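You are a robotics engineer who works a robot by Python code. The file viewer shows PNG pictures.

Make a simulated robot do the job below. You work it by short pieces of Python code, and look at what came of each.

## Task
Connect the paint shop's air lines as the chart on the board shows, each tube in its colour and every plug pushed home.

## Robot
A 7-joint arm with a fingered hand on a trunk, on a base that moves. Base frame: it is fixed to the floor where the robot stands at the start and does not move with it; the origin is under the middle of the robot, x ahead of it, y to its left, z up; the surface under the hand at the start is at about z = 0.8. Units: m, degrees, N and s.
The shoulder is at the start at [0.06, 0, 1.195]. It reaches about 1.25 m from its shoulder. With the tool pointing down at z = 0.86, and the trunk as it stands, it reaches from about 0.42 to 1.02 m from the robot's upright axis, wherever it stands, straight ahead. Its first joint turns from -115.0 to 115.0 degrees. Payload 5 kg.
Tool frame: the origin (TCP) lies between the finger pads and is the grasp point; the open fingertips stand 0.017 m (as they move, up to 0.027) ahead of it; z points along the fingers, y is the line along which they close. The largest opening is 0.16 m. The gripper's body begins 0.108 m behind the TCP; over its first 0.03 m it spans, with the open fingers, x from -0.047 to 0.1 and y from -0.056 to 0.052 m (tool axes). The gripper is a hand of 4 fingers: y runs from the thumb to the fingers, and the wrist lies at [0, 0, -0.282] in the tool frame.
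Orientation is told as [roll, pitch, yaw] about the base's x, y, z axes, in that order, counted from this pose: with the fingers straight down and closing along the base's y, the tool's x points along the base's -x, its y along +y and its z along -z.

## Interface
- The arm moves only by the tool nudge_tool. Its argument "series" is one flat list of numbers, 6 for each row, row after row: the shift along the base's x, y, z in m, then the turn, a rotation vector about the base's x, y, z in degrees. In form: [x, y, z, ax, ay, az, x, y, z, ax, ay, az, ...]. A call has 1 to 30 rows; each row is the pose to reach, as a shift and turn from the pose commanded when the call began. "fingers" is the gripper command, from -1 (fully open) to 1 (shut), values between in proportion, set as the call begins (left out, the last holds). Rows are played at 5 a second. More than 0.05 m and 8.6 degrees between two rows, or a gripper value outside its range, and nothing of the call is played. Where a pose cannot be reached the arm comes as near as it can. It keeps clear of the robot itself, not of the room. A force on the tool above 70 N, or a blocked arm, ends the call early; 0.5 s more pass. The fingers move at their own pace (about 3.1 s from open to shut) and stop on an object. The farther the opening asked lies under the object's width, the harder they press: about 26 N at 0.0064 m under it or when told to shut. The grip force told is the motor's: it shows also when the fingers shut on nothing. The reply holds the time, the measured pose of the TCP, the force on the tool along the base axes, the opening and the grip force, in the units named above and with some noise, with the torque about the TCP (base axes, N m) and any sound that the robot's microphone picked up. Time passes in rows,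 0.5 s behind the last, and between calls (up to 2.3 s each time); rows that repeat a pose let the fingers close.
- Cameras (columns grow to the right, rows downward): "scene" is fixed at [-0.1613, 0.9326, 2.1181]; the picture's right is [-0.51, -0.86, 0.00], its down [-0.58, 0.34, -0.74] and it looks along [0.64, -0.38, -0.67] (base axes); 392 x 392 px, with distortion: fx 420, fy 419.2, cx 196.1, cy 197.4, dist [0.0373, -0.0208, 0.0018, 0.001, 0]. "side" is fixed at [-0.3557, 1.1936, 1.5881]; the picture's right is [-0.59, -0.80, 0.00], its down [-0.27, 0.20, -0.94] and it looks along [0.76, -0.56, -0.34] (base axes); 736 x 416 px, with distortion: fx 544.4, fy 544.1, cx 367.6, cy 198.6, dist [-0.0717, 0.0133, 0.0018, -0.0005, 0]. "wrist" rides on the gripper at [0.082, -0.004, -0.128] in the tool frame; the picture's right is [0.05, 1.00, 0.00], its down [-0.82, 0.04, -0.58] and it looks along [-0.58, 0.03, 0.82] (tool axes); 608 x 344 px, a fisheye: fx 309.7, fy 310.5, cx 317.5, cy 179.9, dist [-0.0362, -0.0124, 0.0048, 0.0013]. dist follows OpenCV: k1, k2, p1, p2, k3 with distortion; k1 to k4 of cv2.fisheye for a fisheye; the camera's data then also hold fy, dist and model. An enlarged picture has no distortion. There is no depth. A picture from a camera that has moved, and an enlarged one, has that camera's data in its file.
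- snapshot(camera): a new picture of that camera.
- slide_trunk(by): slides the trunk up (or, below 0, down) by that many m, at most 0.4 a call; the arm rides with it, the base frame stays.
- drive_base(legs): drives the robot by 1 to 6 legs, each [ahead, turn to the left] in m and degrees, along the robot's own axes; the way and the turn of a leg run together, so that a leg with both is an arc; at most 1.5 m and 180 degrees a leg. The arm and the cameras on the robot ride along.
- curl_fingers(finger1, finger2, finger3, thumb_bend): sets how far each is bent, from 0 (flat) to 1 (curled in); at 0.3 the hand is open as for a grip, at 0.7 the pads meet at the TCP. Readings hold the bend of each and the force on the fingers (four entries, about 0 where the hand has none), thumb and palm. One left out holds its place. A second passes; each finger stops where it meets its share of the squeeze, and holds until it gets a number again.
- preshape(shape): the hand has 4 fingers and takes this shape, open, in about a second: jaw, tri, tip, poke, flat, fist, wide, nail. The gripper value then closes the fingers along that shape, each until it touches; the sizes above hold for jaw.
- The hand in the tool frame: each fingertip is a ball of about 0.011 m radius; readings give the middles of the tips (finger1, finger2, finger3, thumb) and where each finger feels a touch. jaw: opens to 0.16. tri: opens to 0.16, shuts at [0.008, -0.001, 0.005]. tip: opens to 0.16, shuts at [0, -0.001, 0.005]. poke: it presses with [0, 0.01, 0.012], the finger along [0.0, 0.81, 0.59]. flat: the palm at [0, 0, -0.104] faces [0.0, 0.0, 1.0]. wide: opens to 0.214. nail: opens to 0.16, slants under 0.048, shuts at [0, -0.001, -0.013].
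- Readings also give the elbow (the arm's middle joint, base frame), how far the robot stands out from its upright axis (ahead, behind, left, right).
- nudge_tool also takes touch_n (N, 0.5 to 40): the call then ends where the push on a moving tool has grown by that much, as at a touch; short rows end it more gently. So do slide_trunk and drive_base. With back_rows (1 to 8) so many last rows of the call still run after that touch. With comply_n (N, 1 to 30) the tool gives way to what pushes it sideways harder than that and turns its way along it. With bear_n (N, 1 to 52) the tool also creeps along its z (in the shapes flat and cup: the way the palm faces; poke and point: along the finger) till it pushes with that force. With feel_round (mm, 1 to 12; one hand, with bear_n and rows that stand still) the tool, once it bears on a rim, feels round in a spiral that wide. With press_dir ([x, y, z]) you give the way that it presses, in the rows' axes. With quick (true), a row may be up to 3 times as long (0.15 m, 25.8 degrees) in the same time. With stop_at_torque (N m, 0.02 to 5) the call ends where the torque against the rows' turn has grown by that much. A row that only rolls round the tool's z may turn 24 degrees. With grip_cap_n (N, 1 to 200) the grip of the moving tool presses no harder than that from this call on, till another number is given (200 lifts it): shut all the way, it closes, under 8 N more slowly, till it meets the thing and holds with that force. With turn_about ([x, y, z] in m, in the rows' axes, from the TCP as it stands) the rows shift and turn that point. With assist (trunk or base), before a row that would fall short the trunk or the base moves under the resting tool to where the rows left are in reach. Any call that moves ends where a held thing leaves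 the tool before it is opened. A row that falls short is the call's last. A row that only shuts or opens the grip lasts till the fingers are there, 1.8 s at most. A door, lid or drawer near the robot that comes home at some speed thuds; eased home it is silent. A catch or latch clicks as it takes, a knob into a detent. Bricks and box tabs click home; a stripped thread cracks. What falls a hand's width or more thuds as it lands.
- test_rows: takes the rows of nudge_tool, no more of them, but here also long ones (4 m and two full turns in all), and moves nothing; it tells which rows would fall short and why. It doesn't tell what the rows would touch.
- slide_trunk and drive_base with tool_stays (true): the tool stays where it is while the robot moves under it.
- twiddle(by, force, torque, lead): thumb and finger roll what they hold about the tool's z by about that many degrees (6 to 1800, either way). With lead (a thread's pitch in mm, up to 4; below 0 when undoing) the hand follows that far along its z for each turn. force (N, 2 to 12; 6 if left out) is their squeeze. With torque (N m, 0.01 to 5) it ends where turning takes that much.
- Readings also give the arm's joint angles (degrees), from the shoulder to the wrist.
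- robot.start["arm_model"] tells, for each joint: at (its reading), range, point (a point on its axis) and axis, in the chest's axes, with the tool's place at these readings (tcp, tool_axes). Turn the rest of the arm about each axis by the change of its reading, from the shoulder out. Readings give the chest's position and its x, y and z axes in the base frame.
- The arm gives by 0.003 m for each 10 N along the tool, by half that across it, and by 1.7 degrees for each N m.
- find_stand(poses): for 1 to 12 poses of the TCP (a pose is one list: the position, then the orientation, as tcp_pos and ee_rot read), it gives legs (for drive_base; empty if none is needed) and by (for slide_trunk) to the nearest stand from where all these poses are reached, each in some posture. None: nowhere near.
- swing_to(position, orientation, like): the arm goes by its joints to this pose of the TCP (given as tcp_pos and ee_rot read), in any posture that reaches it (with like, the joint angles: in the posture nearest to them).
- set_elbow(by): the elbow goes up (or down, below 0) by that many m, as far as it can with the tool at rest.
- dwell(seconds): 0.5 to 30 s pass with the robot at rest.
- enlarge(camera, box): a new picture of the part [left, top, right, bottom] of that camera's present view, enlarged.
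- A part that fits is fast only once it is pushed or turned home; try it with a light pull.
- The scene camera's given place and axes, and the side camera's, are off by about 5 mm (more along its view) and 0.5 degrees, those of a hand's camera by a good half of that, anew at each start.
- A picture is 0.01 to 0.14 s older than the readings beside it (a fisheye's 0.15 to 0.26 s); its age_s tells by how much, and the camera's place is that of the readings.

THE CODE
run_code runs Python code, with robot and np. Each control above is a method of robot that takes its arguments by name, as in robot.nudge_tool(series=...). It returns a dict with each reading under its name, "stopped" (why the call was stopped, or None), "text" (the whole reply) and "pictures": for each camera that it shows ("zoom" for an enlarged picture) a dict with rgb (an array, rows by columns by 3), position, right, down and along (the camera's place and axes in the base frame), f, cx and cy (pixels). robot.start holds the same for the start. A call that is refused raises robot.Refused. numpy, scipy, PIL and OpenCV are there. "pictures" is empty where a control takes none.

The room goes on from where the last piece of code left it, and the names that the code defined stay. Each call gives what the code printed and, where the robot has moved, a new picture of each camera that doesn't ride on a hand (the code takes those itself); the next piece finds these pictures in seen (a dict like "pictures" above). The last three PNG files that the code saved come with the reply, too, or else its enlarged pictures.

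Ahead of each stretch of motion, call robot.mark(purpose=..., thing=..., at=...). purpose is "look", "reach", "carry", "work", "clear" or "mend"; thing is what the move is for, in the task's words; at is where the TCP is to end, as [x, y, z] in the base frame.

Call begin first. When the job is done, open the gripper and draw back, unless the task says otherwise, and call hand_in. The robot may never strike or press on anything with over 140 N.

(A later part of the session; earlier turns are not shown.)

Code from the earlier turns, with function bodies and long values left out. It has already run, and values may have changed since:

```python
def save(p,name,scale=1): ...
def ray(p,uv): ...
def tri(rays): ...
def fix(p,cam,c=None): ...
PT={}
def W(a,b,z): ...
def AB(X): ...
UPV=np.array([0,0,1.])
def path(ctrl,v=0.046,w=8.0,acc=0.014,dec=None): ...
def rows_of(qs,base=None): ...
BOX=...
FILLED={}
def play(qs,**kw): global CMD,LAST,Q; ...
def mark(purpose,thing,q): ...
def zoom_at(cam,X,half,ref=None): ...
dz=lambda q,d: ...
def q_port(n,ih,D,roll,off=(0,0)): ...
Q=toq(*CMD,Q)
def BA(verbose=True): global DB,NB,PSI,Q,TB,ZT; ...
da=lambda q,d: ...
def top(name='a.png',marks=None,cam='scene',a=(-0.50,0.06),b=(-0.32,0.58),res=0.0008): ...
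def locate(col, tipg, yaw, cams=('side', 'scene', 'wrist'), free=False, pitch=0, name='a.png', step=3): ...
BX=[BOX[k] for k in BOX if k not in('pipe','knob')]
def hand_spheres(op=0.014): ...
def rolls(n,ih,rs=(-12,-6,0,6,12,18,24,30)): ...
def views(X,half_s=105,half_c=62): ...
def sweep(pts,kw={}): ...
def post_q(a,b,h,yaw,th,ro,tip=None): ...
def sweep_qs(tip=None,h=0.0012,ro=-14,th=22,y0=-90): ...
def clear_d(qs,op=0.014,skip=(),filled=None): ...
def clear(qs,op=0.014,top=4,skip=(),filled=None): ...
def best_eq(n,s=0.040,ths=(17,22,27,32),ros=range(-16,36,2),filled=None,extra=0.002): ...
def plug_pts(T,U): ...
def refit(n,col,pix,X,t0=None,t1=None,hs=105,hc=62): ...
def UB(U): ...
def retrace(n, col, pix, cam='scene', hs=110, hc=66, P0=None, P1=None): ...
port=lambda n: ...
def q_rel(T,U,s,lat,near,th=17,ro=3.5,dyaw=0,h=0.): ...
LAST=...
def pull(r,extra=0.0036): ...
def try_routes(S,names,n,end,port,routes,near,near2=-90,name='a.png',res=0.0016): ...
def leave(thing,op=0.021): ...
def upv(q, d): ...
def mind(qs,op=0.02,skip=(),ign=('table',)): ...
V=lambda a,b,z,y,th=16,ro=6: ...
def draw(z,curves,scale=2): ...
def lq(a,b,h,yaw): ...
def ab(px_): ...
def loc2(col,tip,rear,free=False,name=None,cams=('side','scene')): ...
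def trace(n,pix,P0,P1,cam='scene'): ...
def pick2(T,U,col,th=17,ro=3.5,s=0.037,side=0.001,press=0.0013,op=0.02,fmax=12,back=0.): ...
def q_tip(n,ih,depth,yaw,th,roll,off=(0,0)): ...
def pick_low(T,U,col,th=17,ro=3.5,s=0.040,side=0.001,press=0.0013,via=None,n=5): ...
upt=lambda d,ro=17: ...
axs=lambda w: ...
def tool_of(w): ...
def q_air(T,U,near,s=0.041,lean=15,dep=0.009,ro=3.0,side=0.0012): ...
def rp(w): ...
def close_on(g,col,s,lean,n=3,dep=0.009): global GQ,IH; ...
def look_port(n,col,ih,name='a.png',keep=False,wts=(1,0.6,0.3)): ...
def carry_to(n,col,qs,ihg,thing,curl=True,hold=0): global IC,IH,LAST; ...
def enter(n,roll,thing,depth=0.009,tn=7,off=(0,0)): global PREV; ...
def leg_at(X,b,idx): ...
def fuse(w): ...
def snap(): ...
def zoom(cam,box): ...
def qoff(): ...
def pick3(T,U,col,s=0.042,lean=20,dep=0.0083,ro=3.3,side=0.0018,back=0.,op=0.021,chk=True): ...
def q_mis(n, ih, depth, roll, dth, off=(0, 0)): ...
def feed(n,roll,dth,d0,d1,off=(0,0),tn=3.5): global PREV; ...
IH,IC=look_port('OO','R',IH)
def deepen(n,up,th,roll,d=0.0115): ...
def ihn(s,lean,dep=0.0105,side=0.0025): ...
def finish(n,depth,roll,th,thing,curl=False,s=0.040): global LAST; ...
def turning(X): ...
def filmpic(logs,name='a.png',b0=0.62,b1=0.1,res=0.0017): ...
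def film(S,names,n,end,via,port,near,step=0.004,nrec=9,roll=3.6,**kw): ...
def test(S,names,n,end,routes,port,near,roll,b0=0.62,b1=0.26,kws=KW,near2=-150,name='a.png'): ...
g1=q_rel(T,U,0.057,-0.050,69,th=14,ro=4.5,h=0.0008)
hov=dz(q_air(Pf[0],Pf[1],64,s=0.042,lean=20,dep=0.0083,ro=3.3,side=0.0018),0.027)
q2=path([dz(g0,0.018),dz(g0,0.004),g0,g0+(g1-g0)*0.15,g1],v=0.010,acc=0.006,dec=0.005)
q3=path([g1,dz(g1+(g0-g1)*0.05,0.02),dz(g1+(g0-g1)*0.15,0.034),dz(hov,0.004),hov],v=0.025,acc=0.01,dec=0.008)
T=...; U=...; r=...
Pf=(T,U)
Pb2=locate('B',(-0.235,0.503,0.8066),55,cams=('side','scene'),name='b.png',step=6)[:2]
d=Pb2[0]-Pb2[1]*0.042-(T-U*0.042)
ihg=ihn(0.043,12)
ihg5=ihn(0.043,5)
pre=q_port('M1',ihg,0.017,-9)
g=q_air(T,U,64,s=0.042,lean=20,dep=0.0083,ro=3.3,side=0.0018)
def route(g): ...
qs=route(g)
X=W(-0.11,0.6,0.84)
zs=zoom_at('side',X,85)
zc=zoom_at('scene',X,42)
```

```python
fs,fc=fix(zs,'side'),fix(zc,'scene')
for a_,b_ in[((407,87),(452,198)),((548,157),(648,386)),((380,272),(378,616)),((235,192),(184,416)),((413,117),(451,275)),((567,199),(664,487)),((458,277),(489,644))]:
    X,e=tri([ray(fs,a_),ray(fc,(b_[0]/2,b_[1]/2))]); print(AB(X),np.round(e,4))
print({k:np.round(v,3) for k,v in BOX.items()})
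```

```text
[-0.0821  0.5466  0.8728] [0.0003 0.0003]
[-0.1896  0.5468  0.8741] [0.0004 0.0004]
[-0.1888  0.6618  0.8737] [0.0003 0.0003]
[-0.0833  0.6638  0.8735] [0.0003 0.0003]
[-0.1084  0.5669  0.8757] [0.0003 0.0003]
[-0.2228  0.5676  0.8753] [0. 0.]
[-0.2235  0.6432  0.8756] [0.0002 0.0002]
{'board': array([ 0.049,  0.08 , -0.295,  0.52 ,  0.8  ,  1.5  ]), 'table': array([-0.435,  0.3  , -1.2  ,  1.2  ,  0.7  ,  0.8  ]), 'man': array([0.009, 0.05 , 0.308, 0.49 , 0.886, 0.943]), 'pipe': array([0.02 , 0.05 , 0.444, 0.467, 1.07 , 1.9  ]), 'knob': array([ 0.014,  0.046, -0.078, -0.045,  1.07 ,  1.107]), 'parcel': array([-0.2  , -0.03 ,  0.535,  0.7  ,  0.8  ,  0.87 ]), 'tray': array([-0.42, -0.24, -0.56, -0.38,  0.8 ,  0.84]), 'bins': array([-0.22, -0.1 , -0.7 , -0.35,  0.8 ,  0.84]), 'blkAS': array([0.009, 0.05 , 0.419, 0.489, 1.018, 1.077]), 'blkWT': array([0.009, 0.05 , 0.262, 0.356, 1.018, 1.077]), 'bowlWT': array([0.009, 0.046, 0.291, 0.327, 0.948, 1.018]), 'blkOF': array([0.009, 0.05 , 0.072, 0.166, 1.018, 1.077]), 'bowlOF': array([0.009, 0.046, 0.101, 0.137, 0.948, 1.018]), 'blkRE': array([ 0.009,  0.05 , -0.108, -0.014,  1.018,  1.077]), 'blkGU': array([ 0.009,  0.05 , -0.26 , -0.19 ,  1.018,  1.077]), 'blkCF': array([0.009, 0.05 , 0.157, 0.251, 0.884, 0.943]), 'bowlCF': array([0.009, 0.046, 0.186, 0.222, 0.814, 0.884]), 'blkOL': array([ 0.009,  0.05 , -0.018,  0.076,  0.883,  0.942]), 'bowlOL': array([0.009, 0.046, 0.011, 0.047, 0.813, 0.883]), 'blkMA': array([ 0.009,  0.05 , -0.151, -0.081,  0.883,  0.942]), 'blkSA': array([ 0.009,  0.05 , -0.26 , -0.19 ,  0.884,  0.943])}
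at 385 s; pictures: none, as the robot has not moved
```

```python
X,e=tri([ray(fs,(338,127)),ray(fc,(374/2,182/2))]); print('sign corner',AB(X),e)
X2,e=tri([ray(fs,(267,16)),ray(fc,(248/2,19/2))]); print('sign pt',AB(X2),e)
X3,e=tri([ray(fs,(298,87)),ray(fc,(300/2,118/2))]); print('sign pt',AB(X3),e)
BOX['parcel']=np.array([-0.226,-0.080,0.543,0.67,0.8,0.877])
BX[3]=(-0.2,-0.08,0.545,0.67,0.8,0.875)
def regrip_q(n,depth,roll,th,s=0.040,up=0.0):
    P_=AB(PT[n]); ro=np.radians(roll); return np.array([depth-s,P_[1]+0.002*np.cos(ro)-up*np.sin(ro),P_[2]+0.002*np.sin(ro)+0.0003+up*np.cos(ro),0,th,roll])
for n,fl in(('M1',FILLED),('M0',{**FILLED,'M1':'B'})):
    for th in(17,22,27):
        for ro in(-12,-16,-20,-24):
            print(n,th,ro,'open:',clear(regrip_q(n,0.0105,ro,th),0.02,3,(n,),fl),'| home:',clear(regrip_q(n,0.0175,ro,th),0.012,3,(n,),fl))
```

```text
sign corner [-0.0254  0.5483  0.8237] [0.0026219780113561184, 0.0026219780113560754]
sign pt [0.028  0.553  0.8788] [0.00025115618675416594, 0.0002511561867542287]
sign pt [0.003  0.5548 0.8425] [9.627019163349294e-05, 9.6270191633548e-05]
M1 17 -12 open: th-plugM2 -3@0, thtip-plugM2 -2@0, th-tubeM2 2@0 | home: th-plugM2 -2@0, thtip-plugM2 -1@0, th-tubeM2 6@0
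M1 17 -16 open: th-plugM2 0@0, thtip-plugM2 1@0, th-tubeM2 5@0 | home: th-plugM2 1@0, thtip-plugM2 2@0, th-tubeM2 8@0
M1 17 -20 open: thtip-plugM2 3@0, th-plugM2 3@0, th-tubeM2 8@0 | home: th-plugM2 4@0, thtip-plugM2 5@0, th-tubeM2 10@0
M1 17 -24 open: thtip-plugM2 6@0, th-plugM2 6@0, thtip-tubeM2 10@0 | home: th-plugM2 6@0, thtip-plugM2 7@0, body-portAS 12@0
M1 22 -12 open: th-plugM2 -3@0, thtip-plugM2 -2@0, th-tubeM2 1@0 | home: th-plugM2 -2@0, thtip-plugM2 -1@0, th-tubeM2 5@0
M1 22 -16 open: th-plugM2 0@0, thtip-plugM2 1@0, th-tubeM2 4@0 | home: th-plugM2 1@0, thtip-plugM2 2@0, th-tubeM2 7@0
M1 22 -20 open: th-plugM2 3@0, thtip-plugM2 3@0, th-tubeM2 7@0 | home: th-plugM2 3@0, thtip-plugM2 4@0, th-tubeM2 10@0
M1 22 -24 open: thtip-plugM2 6@0, th-plugM2 6@0, thtip-tubeM2 10@0 | home: th-plugM2 6@0, thtip-plugM2 7@0, th-tubeM2 13@0
M1 27 -12 open: th-plugM2 -3@0, thtip-plugM2 -2@0, th-tubeM2 1@0 | home: th-plugM2 -3@0, thtip-plugM2 -2@0, th-tubeM2 5@0
M1 27 -16 open: th-plugM2 -0@0, thtip-plugM2 1@0, th-tubeM2 4@0 | home: th-plugM2 0@0, thtip-plugM2 1@0, th-tubeM2 7@0
M1 27 -20 open: th-plugM2 3@0, thtip-plugM2 3@0, th-tubeM2 7@0 | home: th-plugM2 3@0, thtip-plugM2 4@0, th-tubeM2 9@0
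M1 27 -24 open: thtip-plugM2 5@0, th-plugM2 6@0, thtip-tubeM2 10@0 | home: th-plugM2 6@0, thtip-plugM2 7@0, th-tubeM2 12@0
M0 17 -12 open: th-plugM1 -3@0, thtip-plugM1 -2@0, th-tubeM1 2@0 | home: th-plugM1 -2@0, thtip-plugM1 -1@0, th-tubeM1 6@0
M0 17 -16 open: th-plugM1 0@0, thtip-plugM1 1@0, th-tubeM1 5@0 | home: th-plugM1 1@0, thtip-plugM1 2@0, body-portAS 7@0
M0 17 -20 open: thtip-plugM1 3@0, th-plugM1 3@0, f1-parcel 7@0 | home: th-plugM1 4@0, thtip-plugM1 5@0, body-portAS 9@0
M0 17 -24 open: f1-parcel 5@0, thtip-plugM1 6@0, th-plugM1 6@0 | home: th-plugM1 6@0, thtip-plugM1 7@0, f1-parcel 12@0
M0 22 -12 open: th-plugM1 -3@0, thtip-plugM1 -2@0, th-tubeM1 2@0 | home: th-plugM1 -2@0, thtip-plugM1 -1@0, th-tubeM1 5@0
M0 22 -16 open: th-plugM1 0@0, thtip-plugM1 1@0, th-tubeM1 5@0 | home: th-plugM1 1@0, thtip-plugM1 2@0, th-tubeM1 8@0
M0 22 -20 open: th-plugM1 3@0, thtip-plugM1 3@0, f1-parcel 5@0 | home: th-plugM1 3@0, thtip-plugM1 4@0, th-tubeM1 10@0
M0 22 -24 open: f1-parcel 4@0, thtip-plugM1 6@0, th-plugM1 6@0 | home: th-plugM1 6@0, thtip-plugM1 7@0, f1-parcel 10@0
M0 27 -12 open: th-plugM1 -3@0, thtip-plugM1 -2@0, th-tubeM1 1@0 | home: th-plugM1 -3@0, thtip-plugM1 -2@0, th-tubeM1 5@0
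M0 27 -16 open: th-plugM1 -0@0, thtip-plugM1 1@0, th-tubeM1 4@0 | home: th-plugM1 0@0, thtip-plugM1 1@0, th-tubeM1 7@0
M0 27 -20 open: th-plugM1 3@0, thtip-plugM1 3@0, f1-parcel 4@0 | home: th-plugM1 3@0, thtip-plugM1 4@0, th-tubeM1 9@0
M0 27 -24 open: f1-parcel 1@0, thtip-plugM1 6@0, th-plugM1 6@0 | home: th-plugM1 6@0, thtip-plugM1 7@0, f1-parcel 8@0
at 385 s; pictures: none, as the robot has not moved
```

```python
for i,z in enumerate(np.arange(0.80,0.96,0.01)): BOX['sign%d'%i]=np.array([-0.026+0.69*(z-0.8),0.2,0.543,0.95,0.8,z+0.005])
r=pick3(Pf[0],Pf[1],'B',s=0.042,lean=20,dep=0.0083)
```

```text
grasp [-0.3324  0.4979  0.8153 63.3907 20.5561  3.3   ] thtip-table 3@6, f2tip-table 5@6, th-table 7@6, f1-table 12@6
t 386.7 stop: None | q [-0.3323  0.4985  0.8149] [63.9 20.3  3.5] | F(a,b,z) [-0.9  0.5 -0.6] | op 0.0212 grip 0.0 | J [-37.6, 55.8, 25.4, 103.6, -48.9, 10.4, -72.5]
    joints allow a turn about the tool's z of: [350.0, -120.0]
[0.1, 0.1, 0.0, 0.0, 0.1, 0.0]
t 388.6 stop: None | q [-0.3323  0.4992  0.8166] [63.9 20.3  3.5] | F(a,b,z) [ 0.  -0.9  2.1] | op 0.0044 grip 14.8 | J [-37.6, 55.7, 25.4, 103.6, -48.8, 10.4, -72.5]
    mean force: [-0.02, -0.18, 0.83]
    touch: [[0.0265, 0.0973, -0.0003], [-0.0008, 0.0036, -0.0039], -, [-0.0006, -0.0086, -0.004]]
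    joints allow a turn about the tool's z of: [350.0, -120.0]
[1.0, 9.5, 0.1, 0.0, 10.3, 0.1] [0.0002, 0.0121, -0.0118] [-0.0003, -0.0175, -0.0144]
in hand: s 44.1 depth 10.0 side 3.4 | lean 19.1 skew -1.3 | score 299 [ 2.  -3.3 -1.1  1.3 -1.1 83.5]
at 389 s; pictures: scene, side, a.png
```

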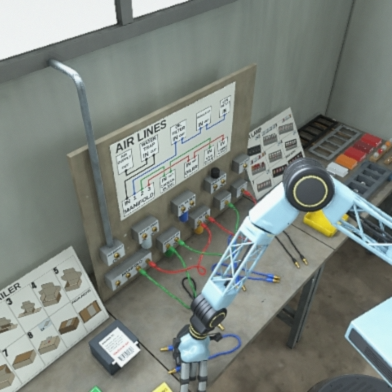

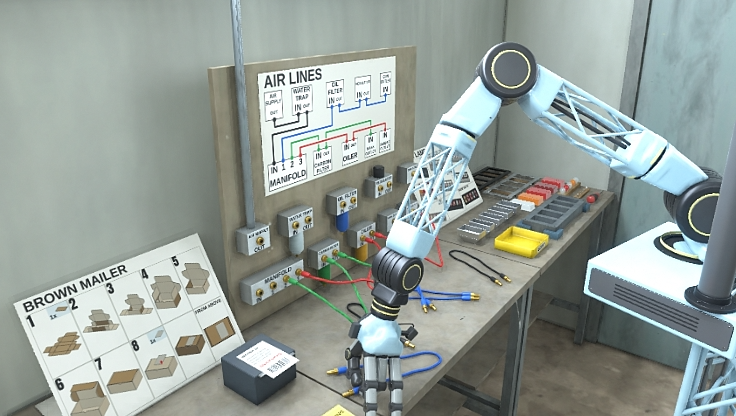

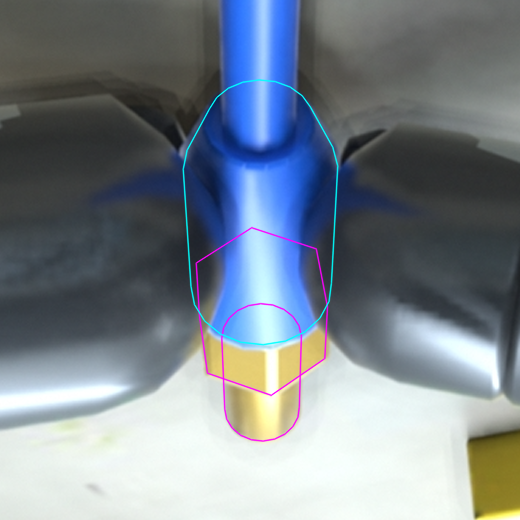

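```python
ihg=ihn(0.043,12); pre=q_port('M1',ihg,0.017,-10)
qs=route(Q.copy()); print(len(qs),clear(qs[2:],0.006,4))
r=carry_to('M1','B',qs,ihg,'blue tube to manifold outlet 1')
```

```text
27 f1-parcel 9@24, th-tubeM2 12@24, thtip-tubeM2 13@24, th-plugM2 20@24
t 394.6 stop: None | q [-0.0593  0.4284  0.9248] [ 0.3 11.8 -9.8] | F(a,b,z) [-0.1  1.  -0.3] | op 0.0031 grip 11.4 | J [-37.6, 66.0, 27.1, 57.5, -45.3, 62.1, -36.0]
    touch: [-, [-0.0009, 0.0037, -0.0016], -, [-0.0008, -0.0091, -0.0015]]
    joints allow a turn about the tool's z of: [240.0, -140.0]
[0.0, 10.3, 0.1, 0.1, 10.5, 0.1]
GRIP LOW, not curled
reg ['M0', 'M1'] mm [ 1.3 -1.1  0.1] deg [0.03 0.03 0.03] res 0.4
in hand: s 41.9 depth 9.1 side 3.6 | lean 14.3 skew -1.5 | score 424 [-1.4 -1.   1.3  1.5 -2.3 71.6]
tip from port (a,b,z) mm [-18.8   1.9  -1.9] yaw 1.4 pitch -2.6 | tool seen - cmd mm [-0.4  1.8 -1.5]
at 395 s; pictures: scene, side, a.png
```

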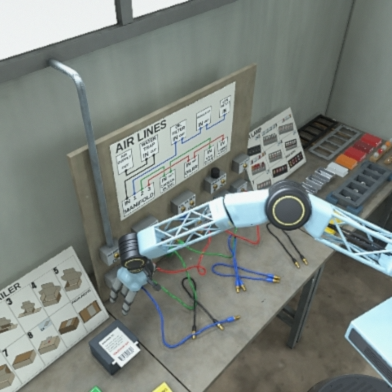

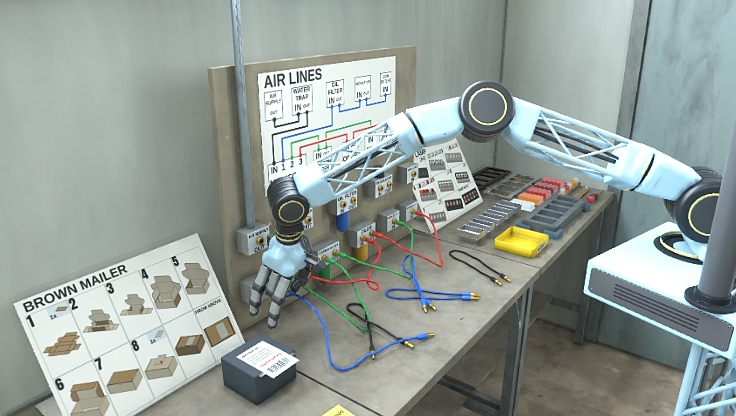

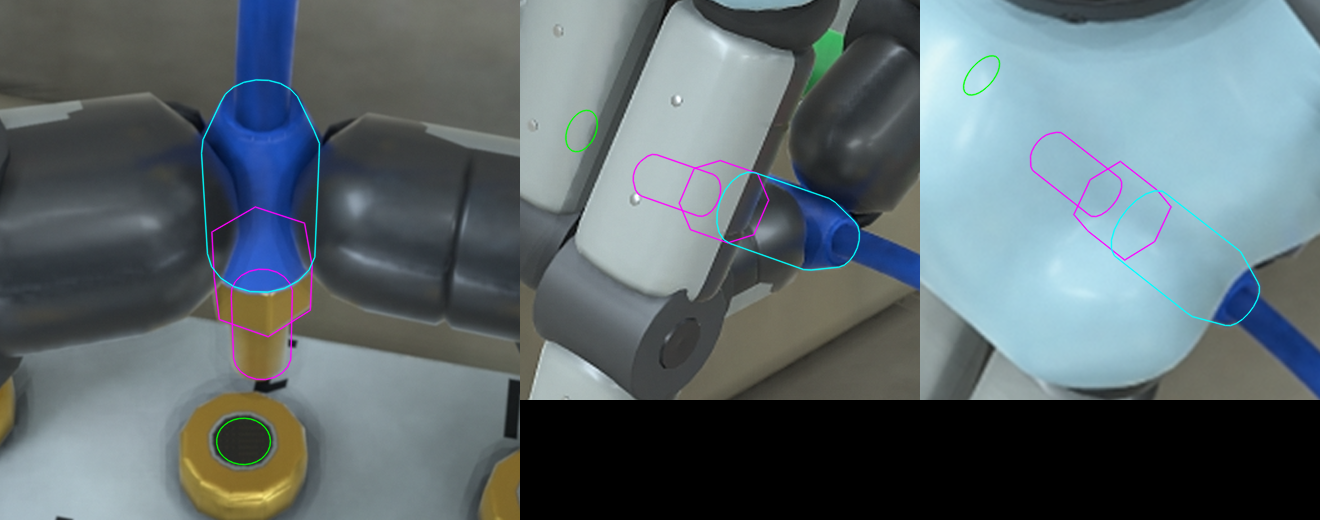

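```python
q8=q_mis('M1',IC,-0.007,-10,1); print(q8,clear([q8,q_mis('M1',IC,0.011,-10,1)],0.006,4,('M1',)))
mark('work','blue plug into manifold outlet 1',q_port('M1',IC,-0.0155,-10))
r=play(path([Q,q8],v=0.004,w=2,acc=0.003)+[q8],fingers=1.0); print(r['finger forces'])
IH,IC=look_port('M1','B',IH)
```

```text
[ -0.0488   0.4273   0.924   -1.8562  15.6639 -10.    ] th-plugM2 6@1, thtip-plugM2 7@1, f1-parcel 8@0, th-tubeM2 10@0
t 396.2 stop: None | q [-0.0484  0.4279  0.9229] [-1.6 15.4 -9.7] | F(a,b,z) [-0.5  0.  -0.4] | op 0.0031 grip 12.1 | J [-37.9, 65.9, 26.6, 58.3, -48.7, 60.0, -31.9]
    touch: [-, [-0.001, 0.0043, -0.0023], -, [-0.0004, -0.009, -0.0023]]
    joints allow a turn about the tool's z of: [240.0, -140.0]
[0.0, 10.3, 0.0, 0.1, 10.6, 0.1]
reg ['M0', 'M1'] mm [ 1.6 -0.7 -0.4] deg [0.01 0.04 0.02] res 0.2
in hand: s 41.4 depth 9.5 side 3.5 | lean 11.7 skew -1.3 | score 400 [-0.1  0.1 -0.2 -0.2  2.5 14.9]
tip from port (a,b,z) mm [-7.3  0.9  1.4] yaw 0.3 pitch 3.3 | tool seen - cmd mm [-0.4  2.5 -1.5]
at 396 s; pictures: scene, side, a.png
```

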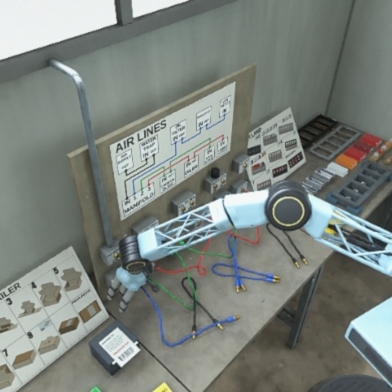

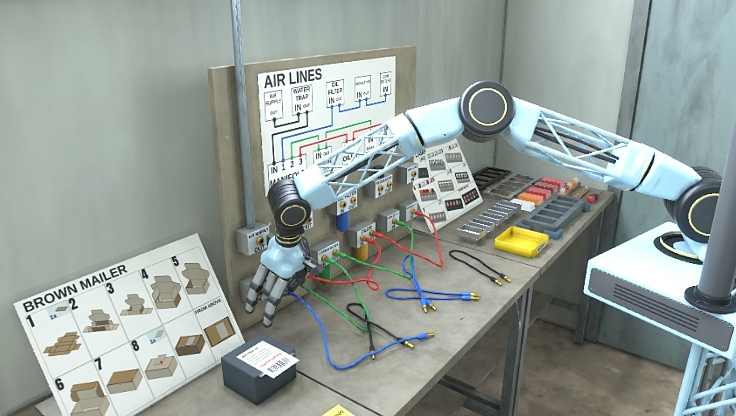

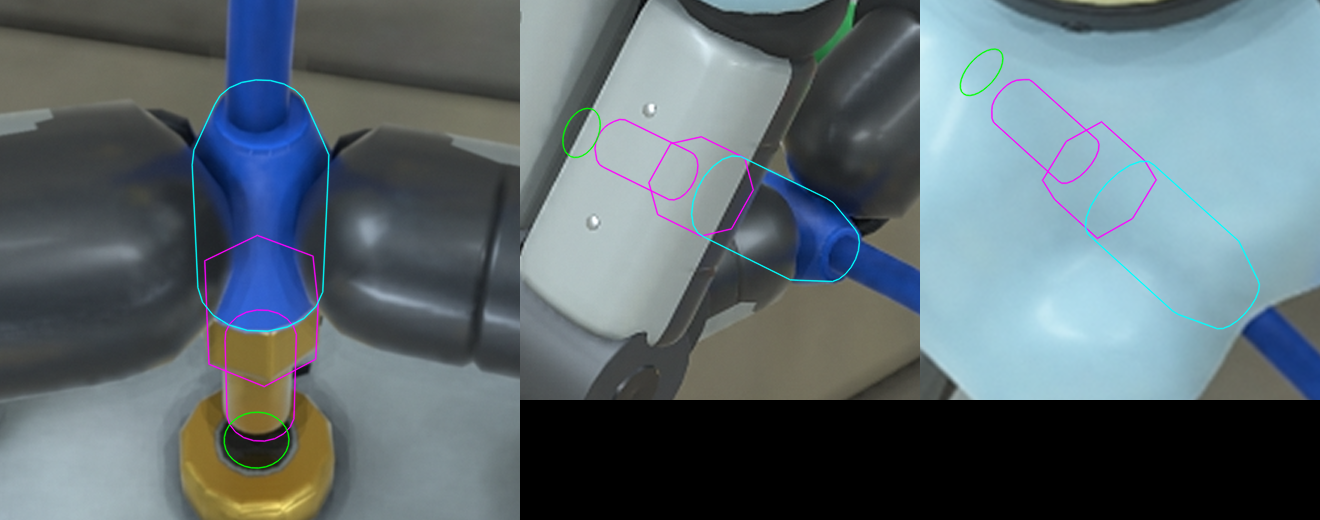

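```python
r=feed('M1',-10,1.5,-0.005,0.013,off=(0,-0.0006),tn=8)
```

```text
th-plugM2 5@10, thtip-plugM2 6@10, body-portAS 7@11
t 399.4 stop: stopped in row 12: the force on the tool changed by as much as was asked; the commanded pose now lies on the row's line, as far along as the tool got | q [-0.0305  0.4275  0.9234] [-1.1 13.7 -9.9] | F(a,b,z) [-0.   2.4 -1.1] | op 0.0023 grip 26.4 | J [-37.9, 68.8, 27.5, 51.8, -47.0, 63.5, -36.5]
    touch: [-, [-0.0025, 0.005, -0.0021], -, [0.0002, -0.009, -0.0018]]
    joints allow a turn about the tool's z of: [240.0, -140.0]
    stopped in row 12: the force on the tool changed by as much as was asked; the commanded pose now lies on the row's line, as far along as the tool got
[0.0, 21.7, 0.0, 0.0, 19.2, 0.0]
   tip by readings mm [10.4  0.4  0.5] yaw 0.5 pitch 1.7
at 399 s; pictures: scene, side, b.png
```

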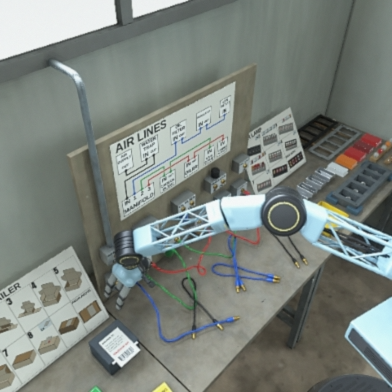

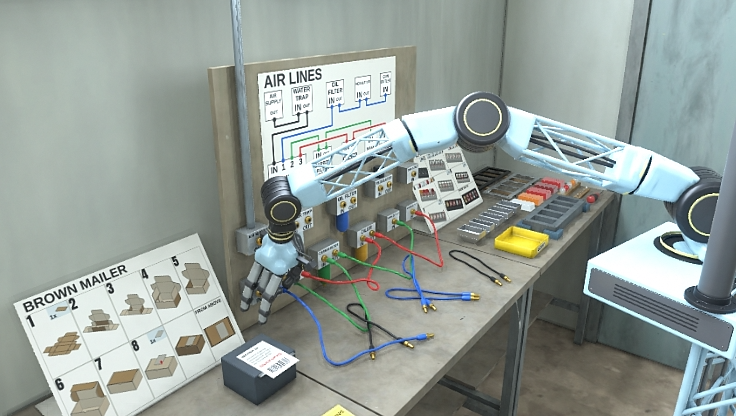

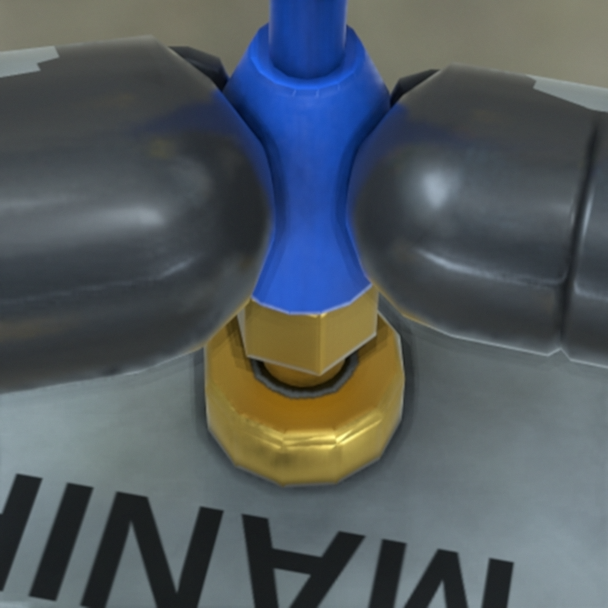

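```python
r=finish('M1',0.0102,-20,20,'blue plug in manifold outlet 1')
```

```text
offset [-0.4  2.6 -1.7]
thtip-plugM2 3@0, th-plugM2 4@0, thtip-tubeM2 8@0 | home th-plugM2 4@0, thtip-plugM2 4@0, f3-sign7 8@0
t 402.4 stop: None | q [-0.0296  0.4234  0.9155] [ -0.3  19.8 -19.7] | F(a,b,z) [ 0.1 -0.7 -1. ] | op 0.0205 grip 0.1 | J [-43.1, 69.3, 21.1, 52.3, -53.4, 64.7, -33.1]
    joints allow a turn about the tool's z of: [240.0, -140.0]
t 403.9 stop: None | q [-0.0296  0.4238  0.9155] [ -0.3  19.8 -19.7] | F(a,b,z) [ 0.4  0.5 -0.4] | op 0.0079 grip 26.0 | J [-43.1, 69.3, 21.1, 52.3, -53.4, 64.7, -33.1]
    mean force: [0.16, 0.58, 0.03]
    touch: [-, [-0.0001, 0.006, -0.0114], -, [0.0006, -0.0061, -0.0134]]
    joints allow a turn about the tool's z of: [240.0, -140.0]
[0.0, 21.2, 0.0, 0.0, 20.5, 0.0] [0.0002, 0.0143, -0.0119] [-0.0004, -0.0168, -0.0151]
t 405.9 stop: None | q [-0.023   0.425   0.9155] [ -0.4  19.8 -19.8] | F(a,b,z) [-21.   -3.6   1.2] | op 0.0084 grip 25.9 | J [-43.3, 70.6, 21.1, 49.6, -53.1, 65.6, -34.5]
    touch: [-, [-0.0006, 0.0058, -0.0111], -, [0.0014, -0.0084, -0.0129]]
    joints allow a turn about the tool's z of: [220.0, -140.0]
    heard: snap
[0.1, 21.4, 0.1, 0.0, 25.1, 0.0]
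t 406.7 stop: None | q [-0.025   0.4228  0.9164] [ -0.4  20.1 -19.6] | F(a,b,z) [ 8.8  4.8 -0.2] | op 0.0071 grip 25.7 | J [-43.2, 69.6, 20.9, 51.4, -53.2, 64.8, -33.6]
    touch: [-, [-0.0003, 0.007, -0.0099], -, [0.001, -0.0057, -0.012]]
    joints allow a turn about the tool's z of: [240.0, -140.0]
SNAPPED
at 407 s; pictures: scene, side, b.png
```

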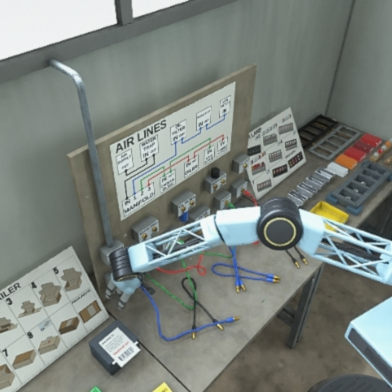

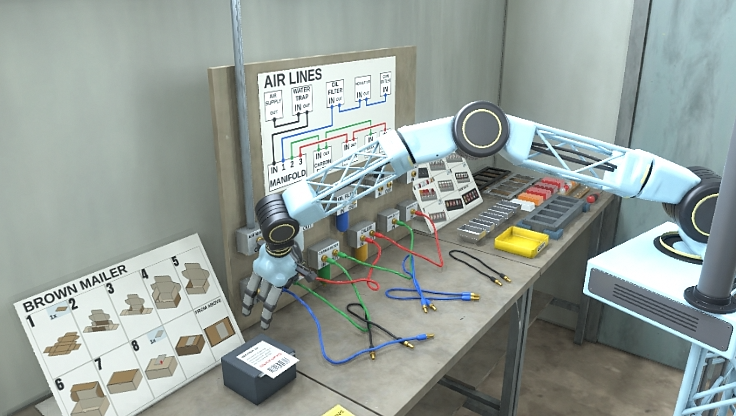

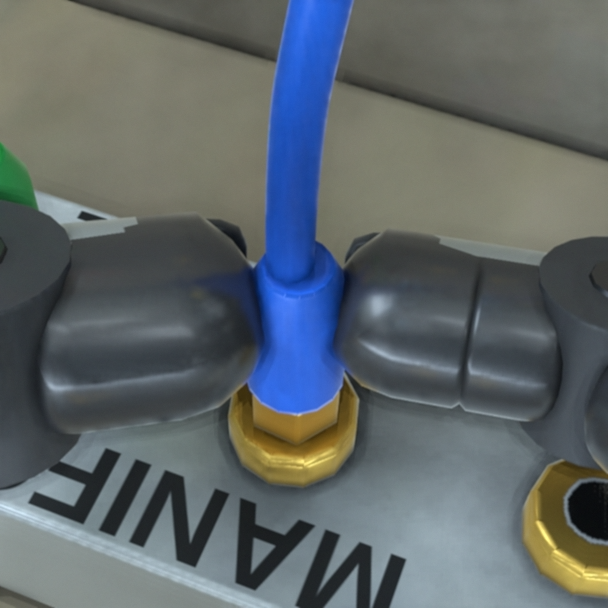

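```python
FILLED['M1']='B'
_=top('t0.png')
best_eq('FI')
for lean in(14,8): print(lean); rolls('FI',ihn(0.043,lean),(0,6,12,18,24,30))
```

```text
FI th 17 best roll 34 th-portFO 13@0, thtip-portFO 14@0, thtip-blkOF 20@0 | ok [16, 18, 20, 22, 24, 26, 28, 30, 32, 34]
FI th 22 best roll 34 th-portFO 14@0, thtip-portFO 15@0, thtip-blkOF 20@0 | ok [14, 16, 18, 20, 22, 24, 26, 28, 30, 32, 34]
FI th 27 best roll 34 th-portFO 15@0, thtip-portFO 16@0, thtip-blkOF 20@0 | ok [12, 14, 16, 18, 20, 22, 24, 26, 28, 30, 32, 34]
FI th 32 best roll 34 th-portFO 15@0, thtip-portFO 16@0, thtip-blkOF 20@0 | ok [12, 14, 16, 18, 20, 22, 24, 26, 28, 30, 32, 34]
14
FI 0 f3-blkWT -3@0, f3-portWO 6@0, th-portFO 18@0, thtip-portFO 19@0
FI 6 f3-blkWT -3@0, th-portFO 17@0, f3-portWO 18@0, thtip-portFO 18@0
FI 12 f3-blkWT 6@0, th-portFO 17@0, thtip-portFO 18@0, thtip-blkOF 25@0
FI 18 th-portFO 16@0, thtip-portFO 17@0, f3-blkWT 18@0, thtip-blkOF 25@0
FI 24 th-portFO 16@0, thtip-portFO 17@0, thtip-blkOF 25@0, th-blkOF 25@0
FI 30 th-portFO 16@0, thtip-portFO 17@0, thtip-blkOF 25@0, th-blkOF 25@0
8
FI 0 f3-blkWT -4@0, f3-portWO 4@0, th-portFO 18@0, thtip-portFO 19@0
FI 6 f3-blkWT -4@0, f3-portWO 15@0, th-portFO 16@0, thtip-portFO 17@0
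FI 12 f3-blkWT 3@0, th-portFO 16@0, thtip-portFO 17@0, th-blkOF 25@0
FI 18 f3-blkWT 15@0, th-portFO 16@0, thtip-portFO 17@0, th-blkOF 25@0
FI 24 th-portFO 16@0, thtip-portFO 17@0, th-blkOF 25@0, thtip-blkOF 25@0
FI 30 th-portFO 16@0, thtip-portFO 17@0, th-blkOF 25@0, thtip-blkOF 25@0
at 407 s; pictures: t0.png
```

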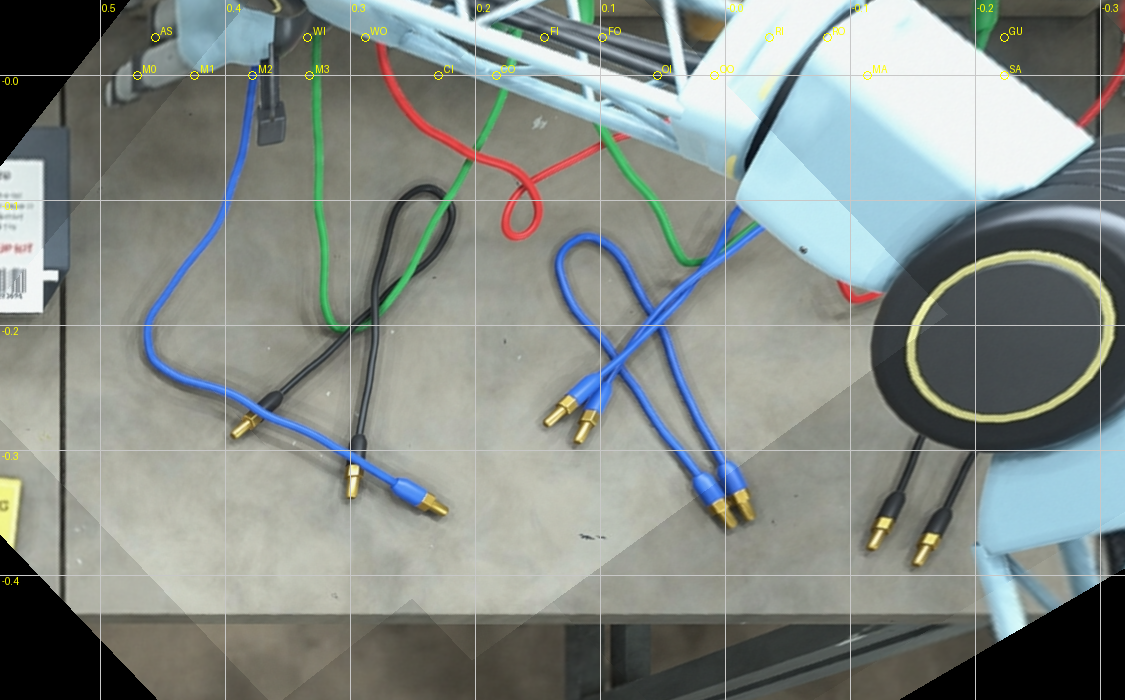

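```python
t_=np.array(ab((447,512))); T,U,H=locate('B',(t_[0],t_[1],0.806),-118,cams=('side','scene'),free=True,pitch=-8,name='b.png')
K1b=loc2('K',(353,497),(360,437))
hov=dz(q_air(T,U,-118,s=0.042,lean=20,dep=0.0083,ro=3.3,side=0.0018),0.028); print(hov)
qs=path([Q,da(upv(Q,0.025),-0.012),Q+[-0.09,-0.005,0.06,-8,0,14],V(-0.25,0.34,0.98,-70,16,3),dz(hov,0.06)+[0.01,0.01,0,5,0,0],hov],v=0.0485,w=8.4,acc=0.012,dec=0.007)
print(len(qs),clear(qs[1:],0.021,5,('M1',))); t=robot.test_rows(series=rows_of(qs))['text']; print(t[:60])
if mind(qs[1:],0.021,('M1',))>0.003 and t.startswith('every'):
    leave('blue plug in manifold outlet 1',0.021)
    mark('reach','other plug of the blue tube',dz(hov,-0.028)); r=play(qs)
    T,U,H=locate('B',AB(T),np.degrees(np.arctan2(U@TB,U@NB)),cams=('wrist','side'),free=True,pitch=np.degrees(np.arcsin(U[2])))
```

```text
B tip [-0.3499  0.2233  0.8051] yaw -115.7 pitch -7.5 score 981
K tip [-0.3384  0.3     0.8071] yaw 172.8 pitch 1.0 score 336
[  -0.3314    0.2594    0.8469 -115.7235   12.4863    3.3   ]
21 f1-parcel 0@0, thtip-plugM2 19@0, thtip-tubeM2 21@0, th-plugM2 22@0, th-tubeM2 24@0
every row is in reach
fingertips at the last pose, as now be
at 407 s; pictures: scene, side, b.png
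```

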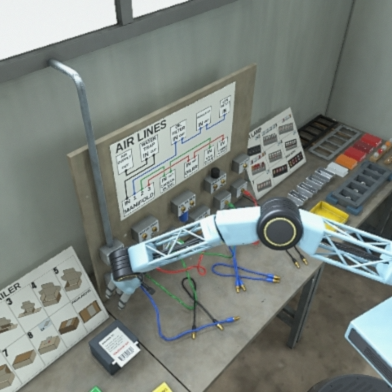

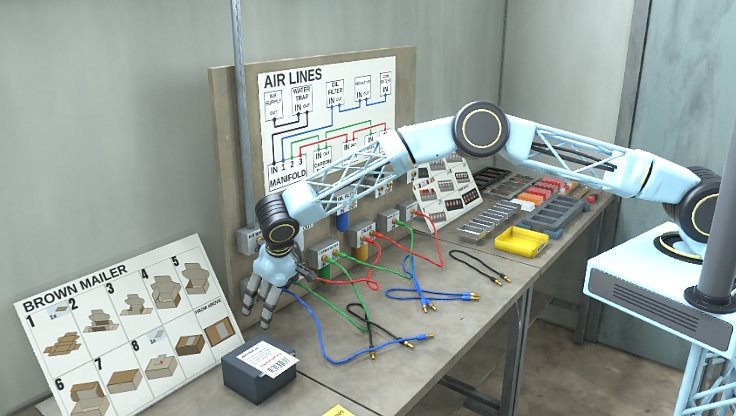

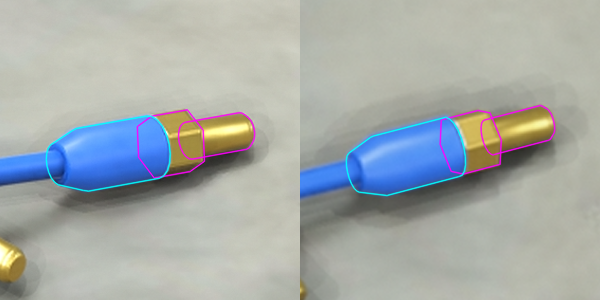

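```python
def dense(qs,k=3,q0=None):
    L=[Q if q0 is None else q0]+list(qs); return [a+(b-a)*i/k for a,b in zip(L[:-1],L[1:]) for i in range(1,k+1)]
qs=path([Q,upv(Q,0.022)+[0,0,0,0,0,4],Q+[-0.04,-0.008,0.065,-3,0,16],V(-0.2,0.36,1.0,-55,16,3),dz(hov,0.07)+[0.01,0.01,0,5,0,0],hov],v=0.0485,w=8.4,acc=0.012,dec=0.007)
print(len(qs),clear(dense(qs),0.021,5,('M1',))); t=robot.test_rows(series=rows_of(qs))['text']; print(t[:60])
if mind(dense(qs),0.021,('M1',))>0.003 and t.startswith('every'):
    leave('blue plug in manifold outlet 1',0.021)
    mark('reach','other plug of the blue tube',dz(hov,-0.028)); r=play(qs)
    T,U,H=locate('B',AB(T),np.degrees(np.arctan2(U@TB,U@NB)),cams=('wrist','side'),free=True,pitch=np.degrees(np.arcsin(U[2])))
```

```text
21 thtip-plugM2 5@0, th-plugM2 6@0, thtip-tubeM2 10@0, f1-parcel 10@4, th-tubeM2 10@0
every row is in reach
fingertips at the last pose, as now be
t 409.1 stop: None | q [-0.0251  0.4233  0.9166] [ -0.3  19.9 -19.7] | F(a,b,z) [-0.1  0.1 -0.1] | op 0.0216 grip 0.1 | J [-43.2, 69.8, 20.9, 50.9, -53.1, 65.1, -33.9]
    mean force: [1.02, 0.74, 0.04]
    joints allow a turn about the tool's z of: [240.0, -140.0]
[0.0, 0.0, 0.0, 0.0, 0.0, 0.0]
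t 413.6 stop: None | q [-0.3326  0.2592  0.8462] [-116.1   12.6    3.4] | F(a,b,z) [-0.4 -0.3  0.1] | op 0.0216 grip 0.0 | J [-45.1, 47.0, 4.2, 108.3, -21.6, 35.7, 77.2]
    joints allow a turn about the tool's z of: [160.0, -280.0]
B tip [-0.3491  0.2247  0.805 ] yaw -115.6 pitch -8.0 score 636
at 414 s; pictures: scene, side, a.png
```

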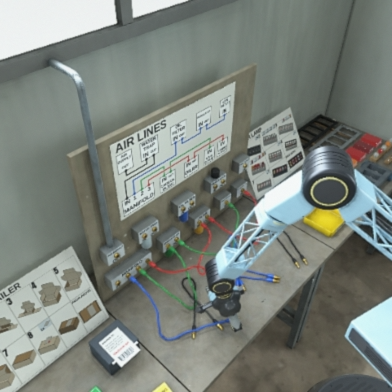

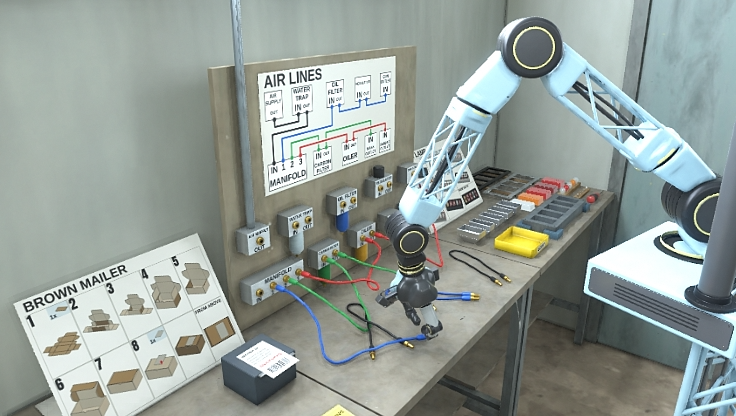

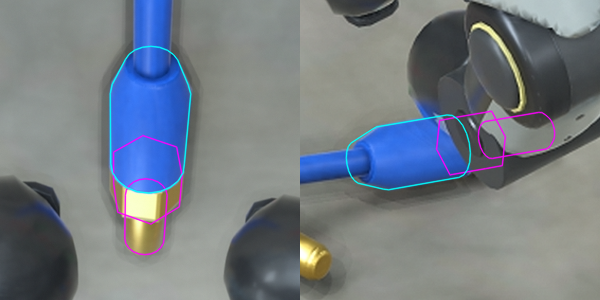

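```python
ihg=ihn(0.043,13); pre=q_port('FI',ihg,0.017,17); print(pre)
def route(g): return path([g,dz(g,0.035),V(-0.30,0.24,0.96,-85,14,5),V(-0.22,0.18,1.05,-30,14,12),da(pre,-0.05),pre],v=0.0492,w=8.4,acc=0.02,dec=0.012)
g=q_air(T,U,-116,s=0.042,lean=20,dep=0.0083,ro=3.3,side=0.0018); qs=route(g)
print(len(qs),clear(dense(qs[1:],q0=qs[0]),0.006,4)); t=robot.test_rows(series=rows_of(qs))['text']; print(t[:60])
def carry_to(n,col,qs,ihg,thing,**kw):
    global IH,IC,LAST
    if mind(dense(qs),0.006)<0.002: print('NOT MOVED',clear(dense(qs),0.006)); return None
    mark('carry',thing,qs[-1])
    r=play(qs+[qs[-1]],**kw); print(r['finger forces'])
    if not r['stopped']: IH,IC=look_port(n,col,ihg)
    return r
if t.startswith('every'): r=pick3(T,U,'B',s=0.042,lean=21,dep=0.0083)
```

```text
[-0.06    0.1435  1.0604 -0.     13.     17.    ]
18 thtip-table 28@0, f2tip-table 30@0
every row is in reach
fingertips at the last pose, as now be
grasp [  -0.3301    0.2608    0.8191 -115.5505   13.0073    3.3   ] thtip-table 6@6, f1-table 8@6, f2tip-table 9@6, th-table 11@6
t 415.4 stop: None | q [-0.3325  0.2612  0.819 ] [-115.9   13.     3. ] | F(a,b,z) [0.6 0.2 0.5] | op 0.0216 grip 0.1 | J [-45.7, 50.0, 3.6, 107.0, -21.8, 34.6, 77.6]
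    joints allow a turn about the tool's z of: [160.0, -280.0]
[0.1, 0.1, 0.1, 0.1, 0.1, 0.1]
t 417.3 stop: None | q [-0.3307  0.2602  0.8193] [-116.    12.8    3.7] | F(a,b,z) [ 1.4 -0.8  2.6] | op 0.0033 grip 25.5 | J [-46.2, 49.8, 3.1, 107.3, -22.0, 34.1, 78.2]
    mean force: [0.19, 0.13, 0.75]
    touch: [[0.0327, 0.1067, 0.0084], [-0.001, 0.004, -0.0018], -, [-0.0029, -0.0089, -0.0013]]
    joints allow a turn about the tool's z of: [160.0, -280.0]
[2.7, 21.4, 0.1, 0.0, 21.1, 0.0] [0.0005, 0.012, -0.0114] [-0.0007, -0.0171, -0.0123]
in hand: s 43.5 depth 10.8 side 3.5 | lean 19.9 skew -0.3 | score 298 [ 1.4 -3.5 -1.8  0.3 -0.9 95.8]
at 417 s; pictures: scene, side, a.png
```

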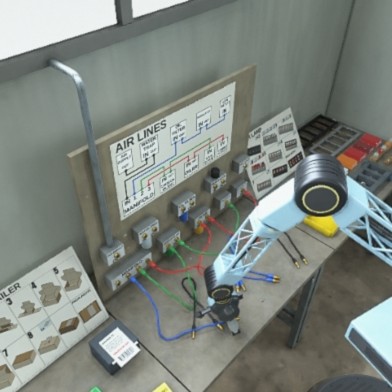

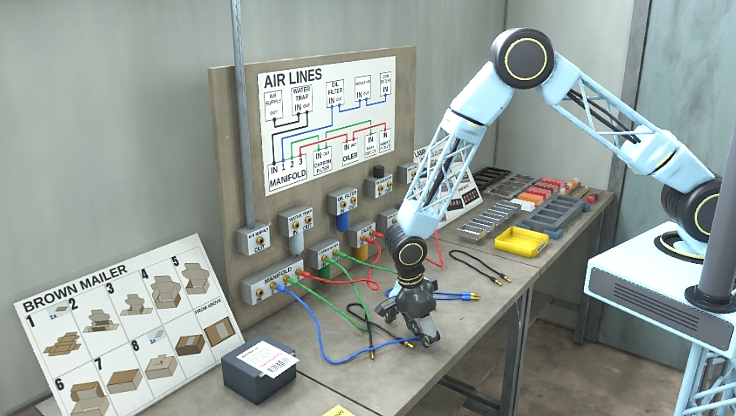

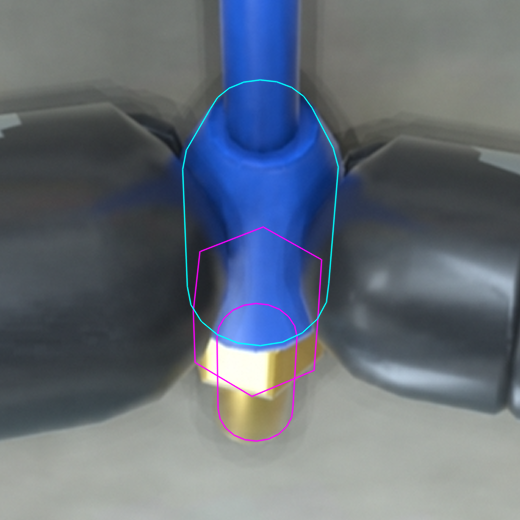

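```python
print(LAST['fingertips'])
pre=q_port('FI',ihg,0.017,21)
qs=route(Q.copy()); r=carry_to('FI','B',qs,ihg,'blue tube to the oil filter inlet'); print(r['fingertips'])
```

```text
[[0.0306, 0.1071, -0.0004], [0.0005, 0.012, -0.0114], [-0.0295, 0.1034, 0.001], [-0.0007, -0.0171, -0.0123]]
t 421.6 stop: None | q [-0.0635  0.1424  1.0609] [-0.4 13.  21. ] | F(a,b,z) [-0.5  0.5 -1. ] | op 0.0032 grip 11.4 | J [6.7, 46.1, 42.7, 90.4, -17.2, 36.9, -69.3]
    touch: [-, [0.0014, 0.0045, -0.0025], -, [-0.0012, -0.0084, -0.0015]]
    joints allow a turn about the tool's z of: [290.0, -130.0]
[0.1, 9.9, 0.0, 0.1, 9.6, 0.1]
reg ['WO', 'FI', 'FO', 'RI', 'RO'] mm [ 0.6 -1.   0.6] deg [-0.03 -0.1   0.12] res 2.4
in hand: s 39.4 depth 9.9 side 2.6 | lean 10.6 skew 0.6 | score 469 [-3.2 -0.1  0.6 -0.6  2.4 32.1]
tip from port (a,b,z) mm [-21.6  -0.6   0.7] yaw -1.7 pitch 1.9 | tool seen - cmd mm [-1.3  0.9 -1.2]
[[0.0298, 0.1049, 0.0008], [0.0004, 0.0115, -0.0117], [-0.0298, 0.0951, 0.0057], [0.0003, -0.0169, -0.0141]]
at 422 s; pictures: scene, side, a.png
```

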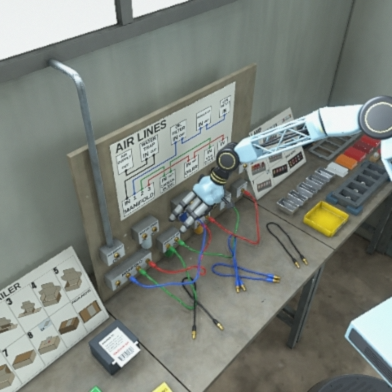

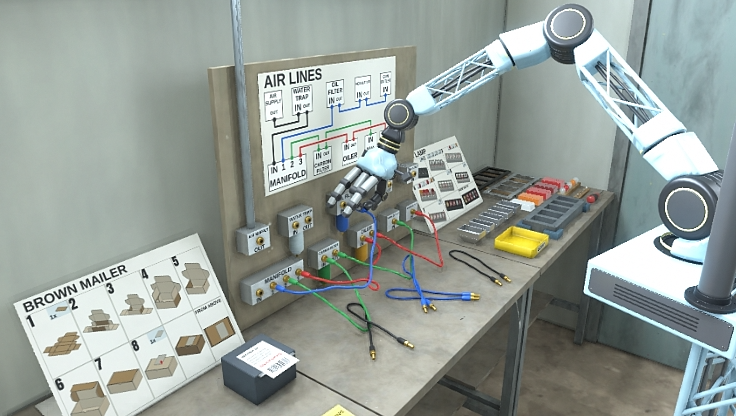

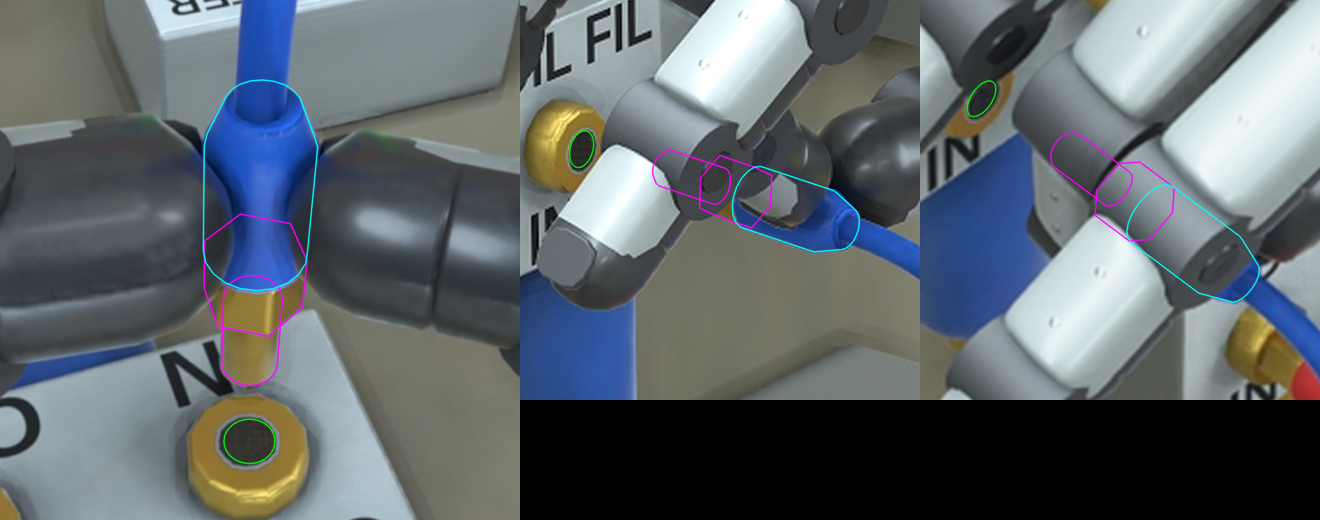

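```python
hs0=hand_spheres
def hand_spheres(op=0.014):
    n_,C,r=hs0(op)
    if op>0.015: return n_,C,r
    ex=[(n,(x,y,z)) for x,n in((0.03,'f1'),(-0.03,'f3')) for y,z in((0.095,0.006),(0.107,0.0),(0.092,-0.02),(0.08,-0.045))]
    return n_+[e[0] for e in ex],np.vstack([C,[e[1] for e in ex]]),np.r_[r,[0.0105]*len(ex)]
def line_up(n,col,roll,thing,dth=0,D=0.007):
    global IH,IC
    q8=q_mis(n,IC,-D,roll,dth); print(q8,clear([q8,q_mis(n,IC,0.011,roll,dth)],0.006,4,(n,)))
    if mind(dense([q8]),0.006,(n,))<0.001: print('NOT MOVED'); return
    mark('work',thing,q_port(n,IC,-0.0155,roll))
    r=play(path([Q,q8],v=0.005,w=2.5,acc=0.004)+[q8],fingers=1.0); print(r['finger forces'])
    IH,IC=look_port(n,col,IH); return r
r=line_up('FI','B',23,'blue plug into the oil filter inlet',0)
```

```text
[-0.045   0.1418  1.0609  0.9897 10.9741 23.    ] th-portFO 15@1, thtip-portFO 16@1, f3-blkWT 17@1, th-blkOF 24@1
t 424.0 stop: None | q [-0.0465  0.1416  1.0628] [ 0.6 10.8 23. ] | F(a,b,z) [0.3 1.  0. ] | op 0.0033 grip 11.7 | J [7.4, 49.4, 44.6, 85.4, -16.1, 41.7, -72.5]
    touch: [-, [0.0015, 0.0044, -0.0018], -, [-0.0013, -0.0075, -0.0027]]
    joints allow a turn about the tool's z of: [290.0, -130.0]
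[0.1, 11.0, 0.0, 0.0, 10.7, 0.1]
reg ['WO', 'FO', 'RI', 'RO'] mm [ 0.7 -0.6  1. ] deg [-0.04 -0.08  0.09] res 3.9
in hand: s 39.1 depth 10.1 side 2.7 | lean 7.5 skew 0.8 | score 459 [ 0.2 -0.  -0.2 -0.3  3.1 89.3]
tip from port (a,b,z) mm [-5.8 -0.6  2.2] yaw -1.5 pitch 2.6 | tool seen - cmd mm [-0.3  1.2 -0.5]
at 424 s; pictures: scene, side, a.png
```

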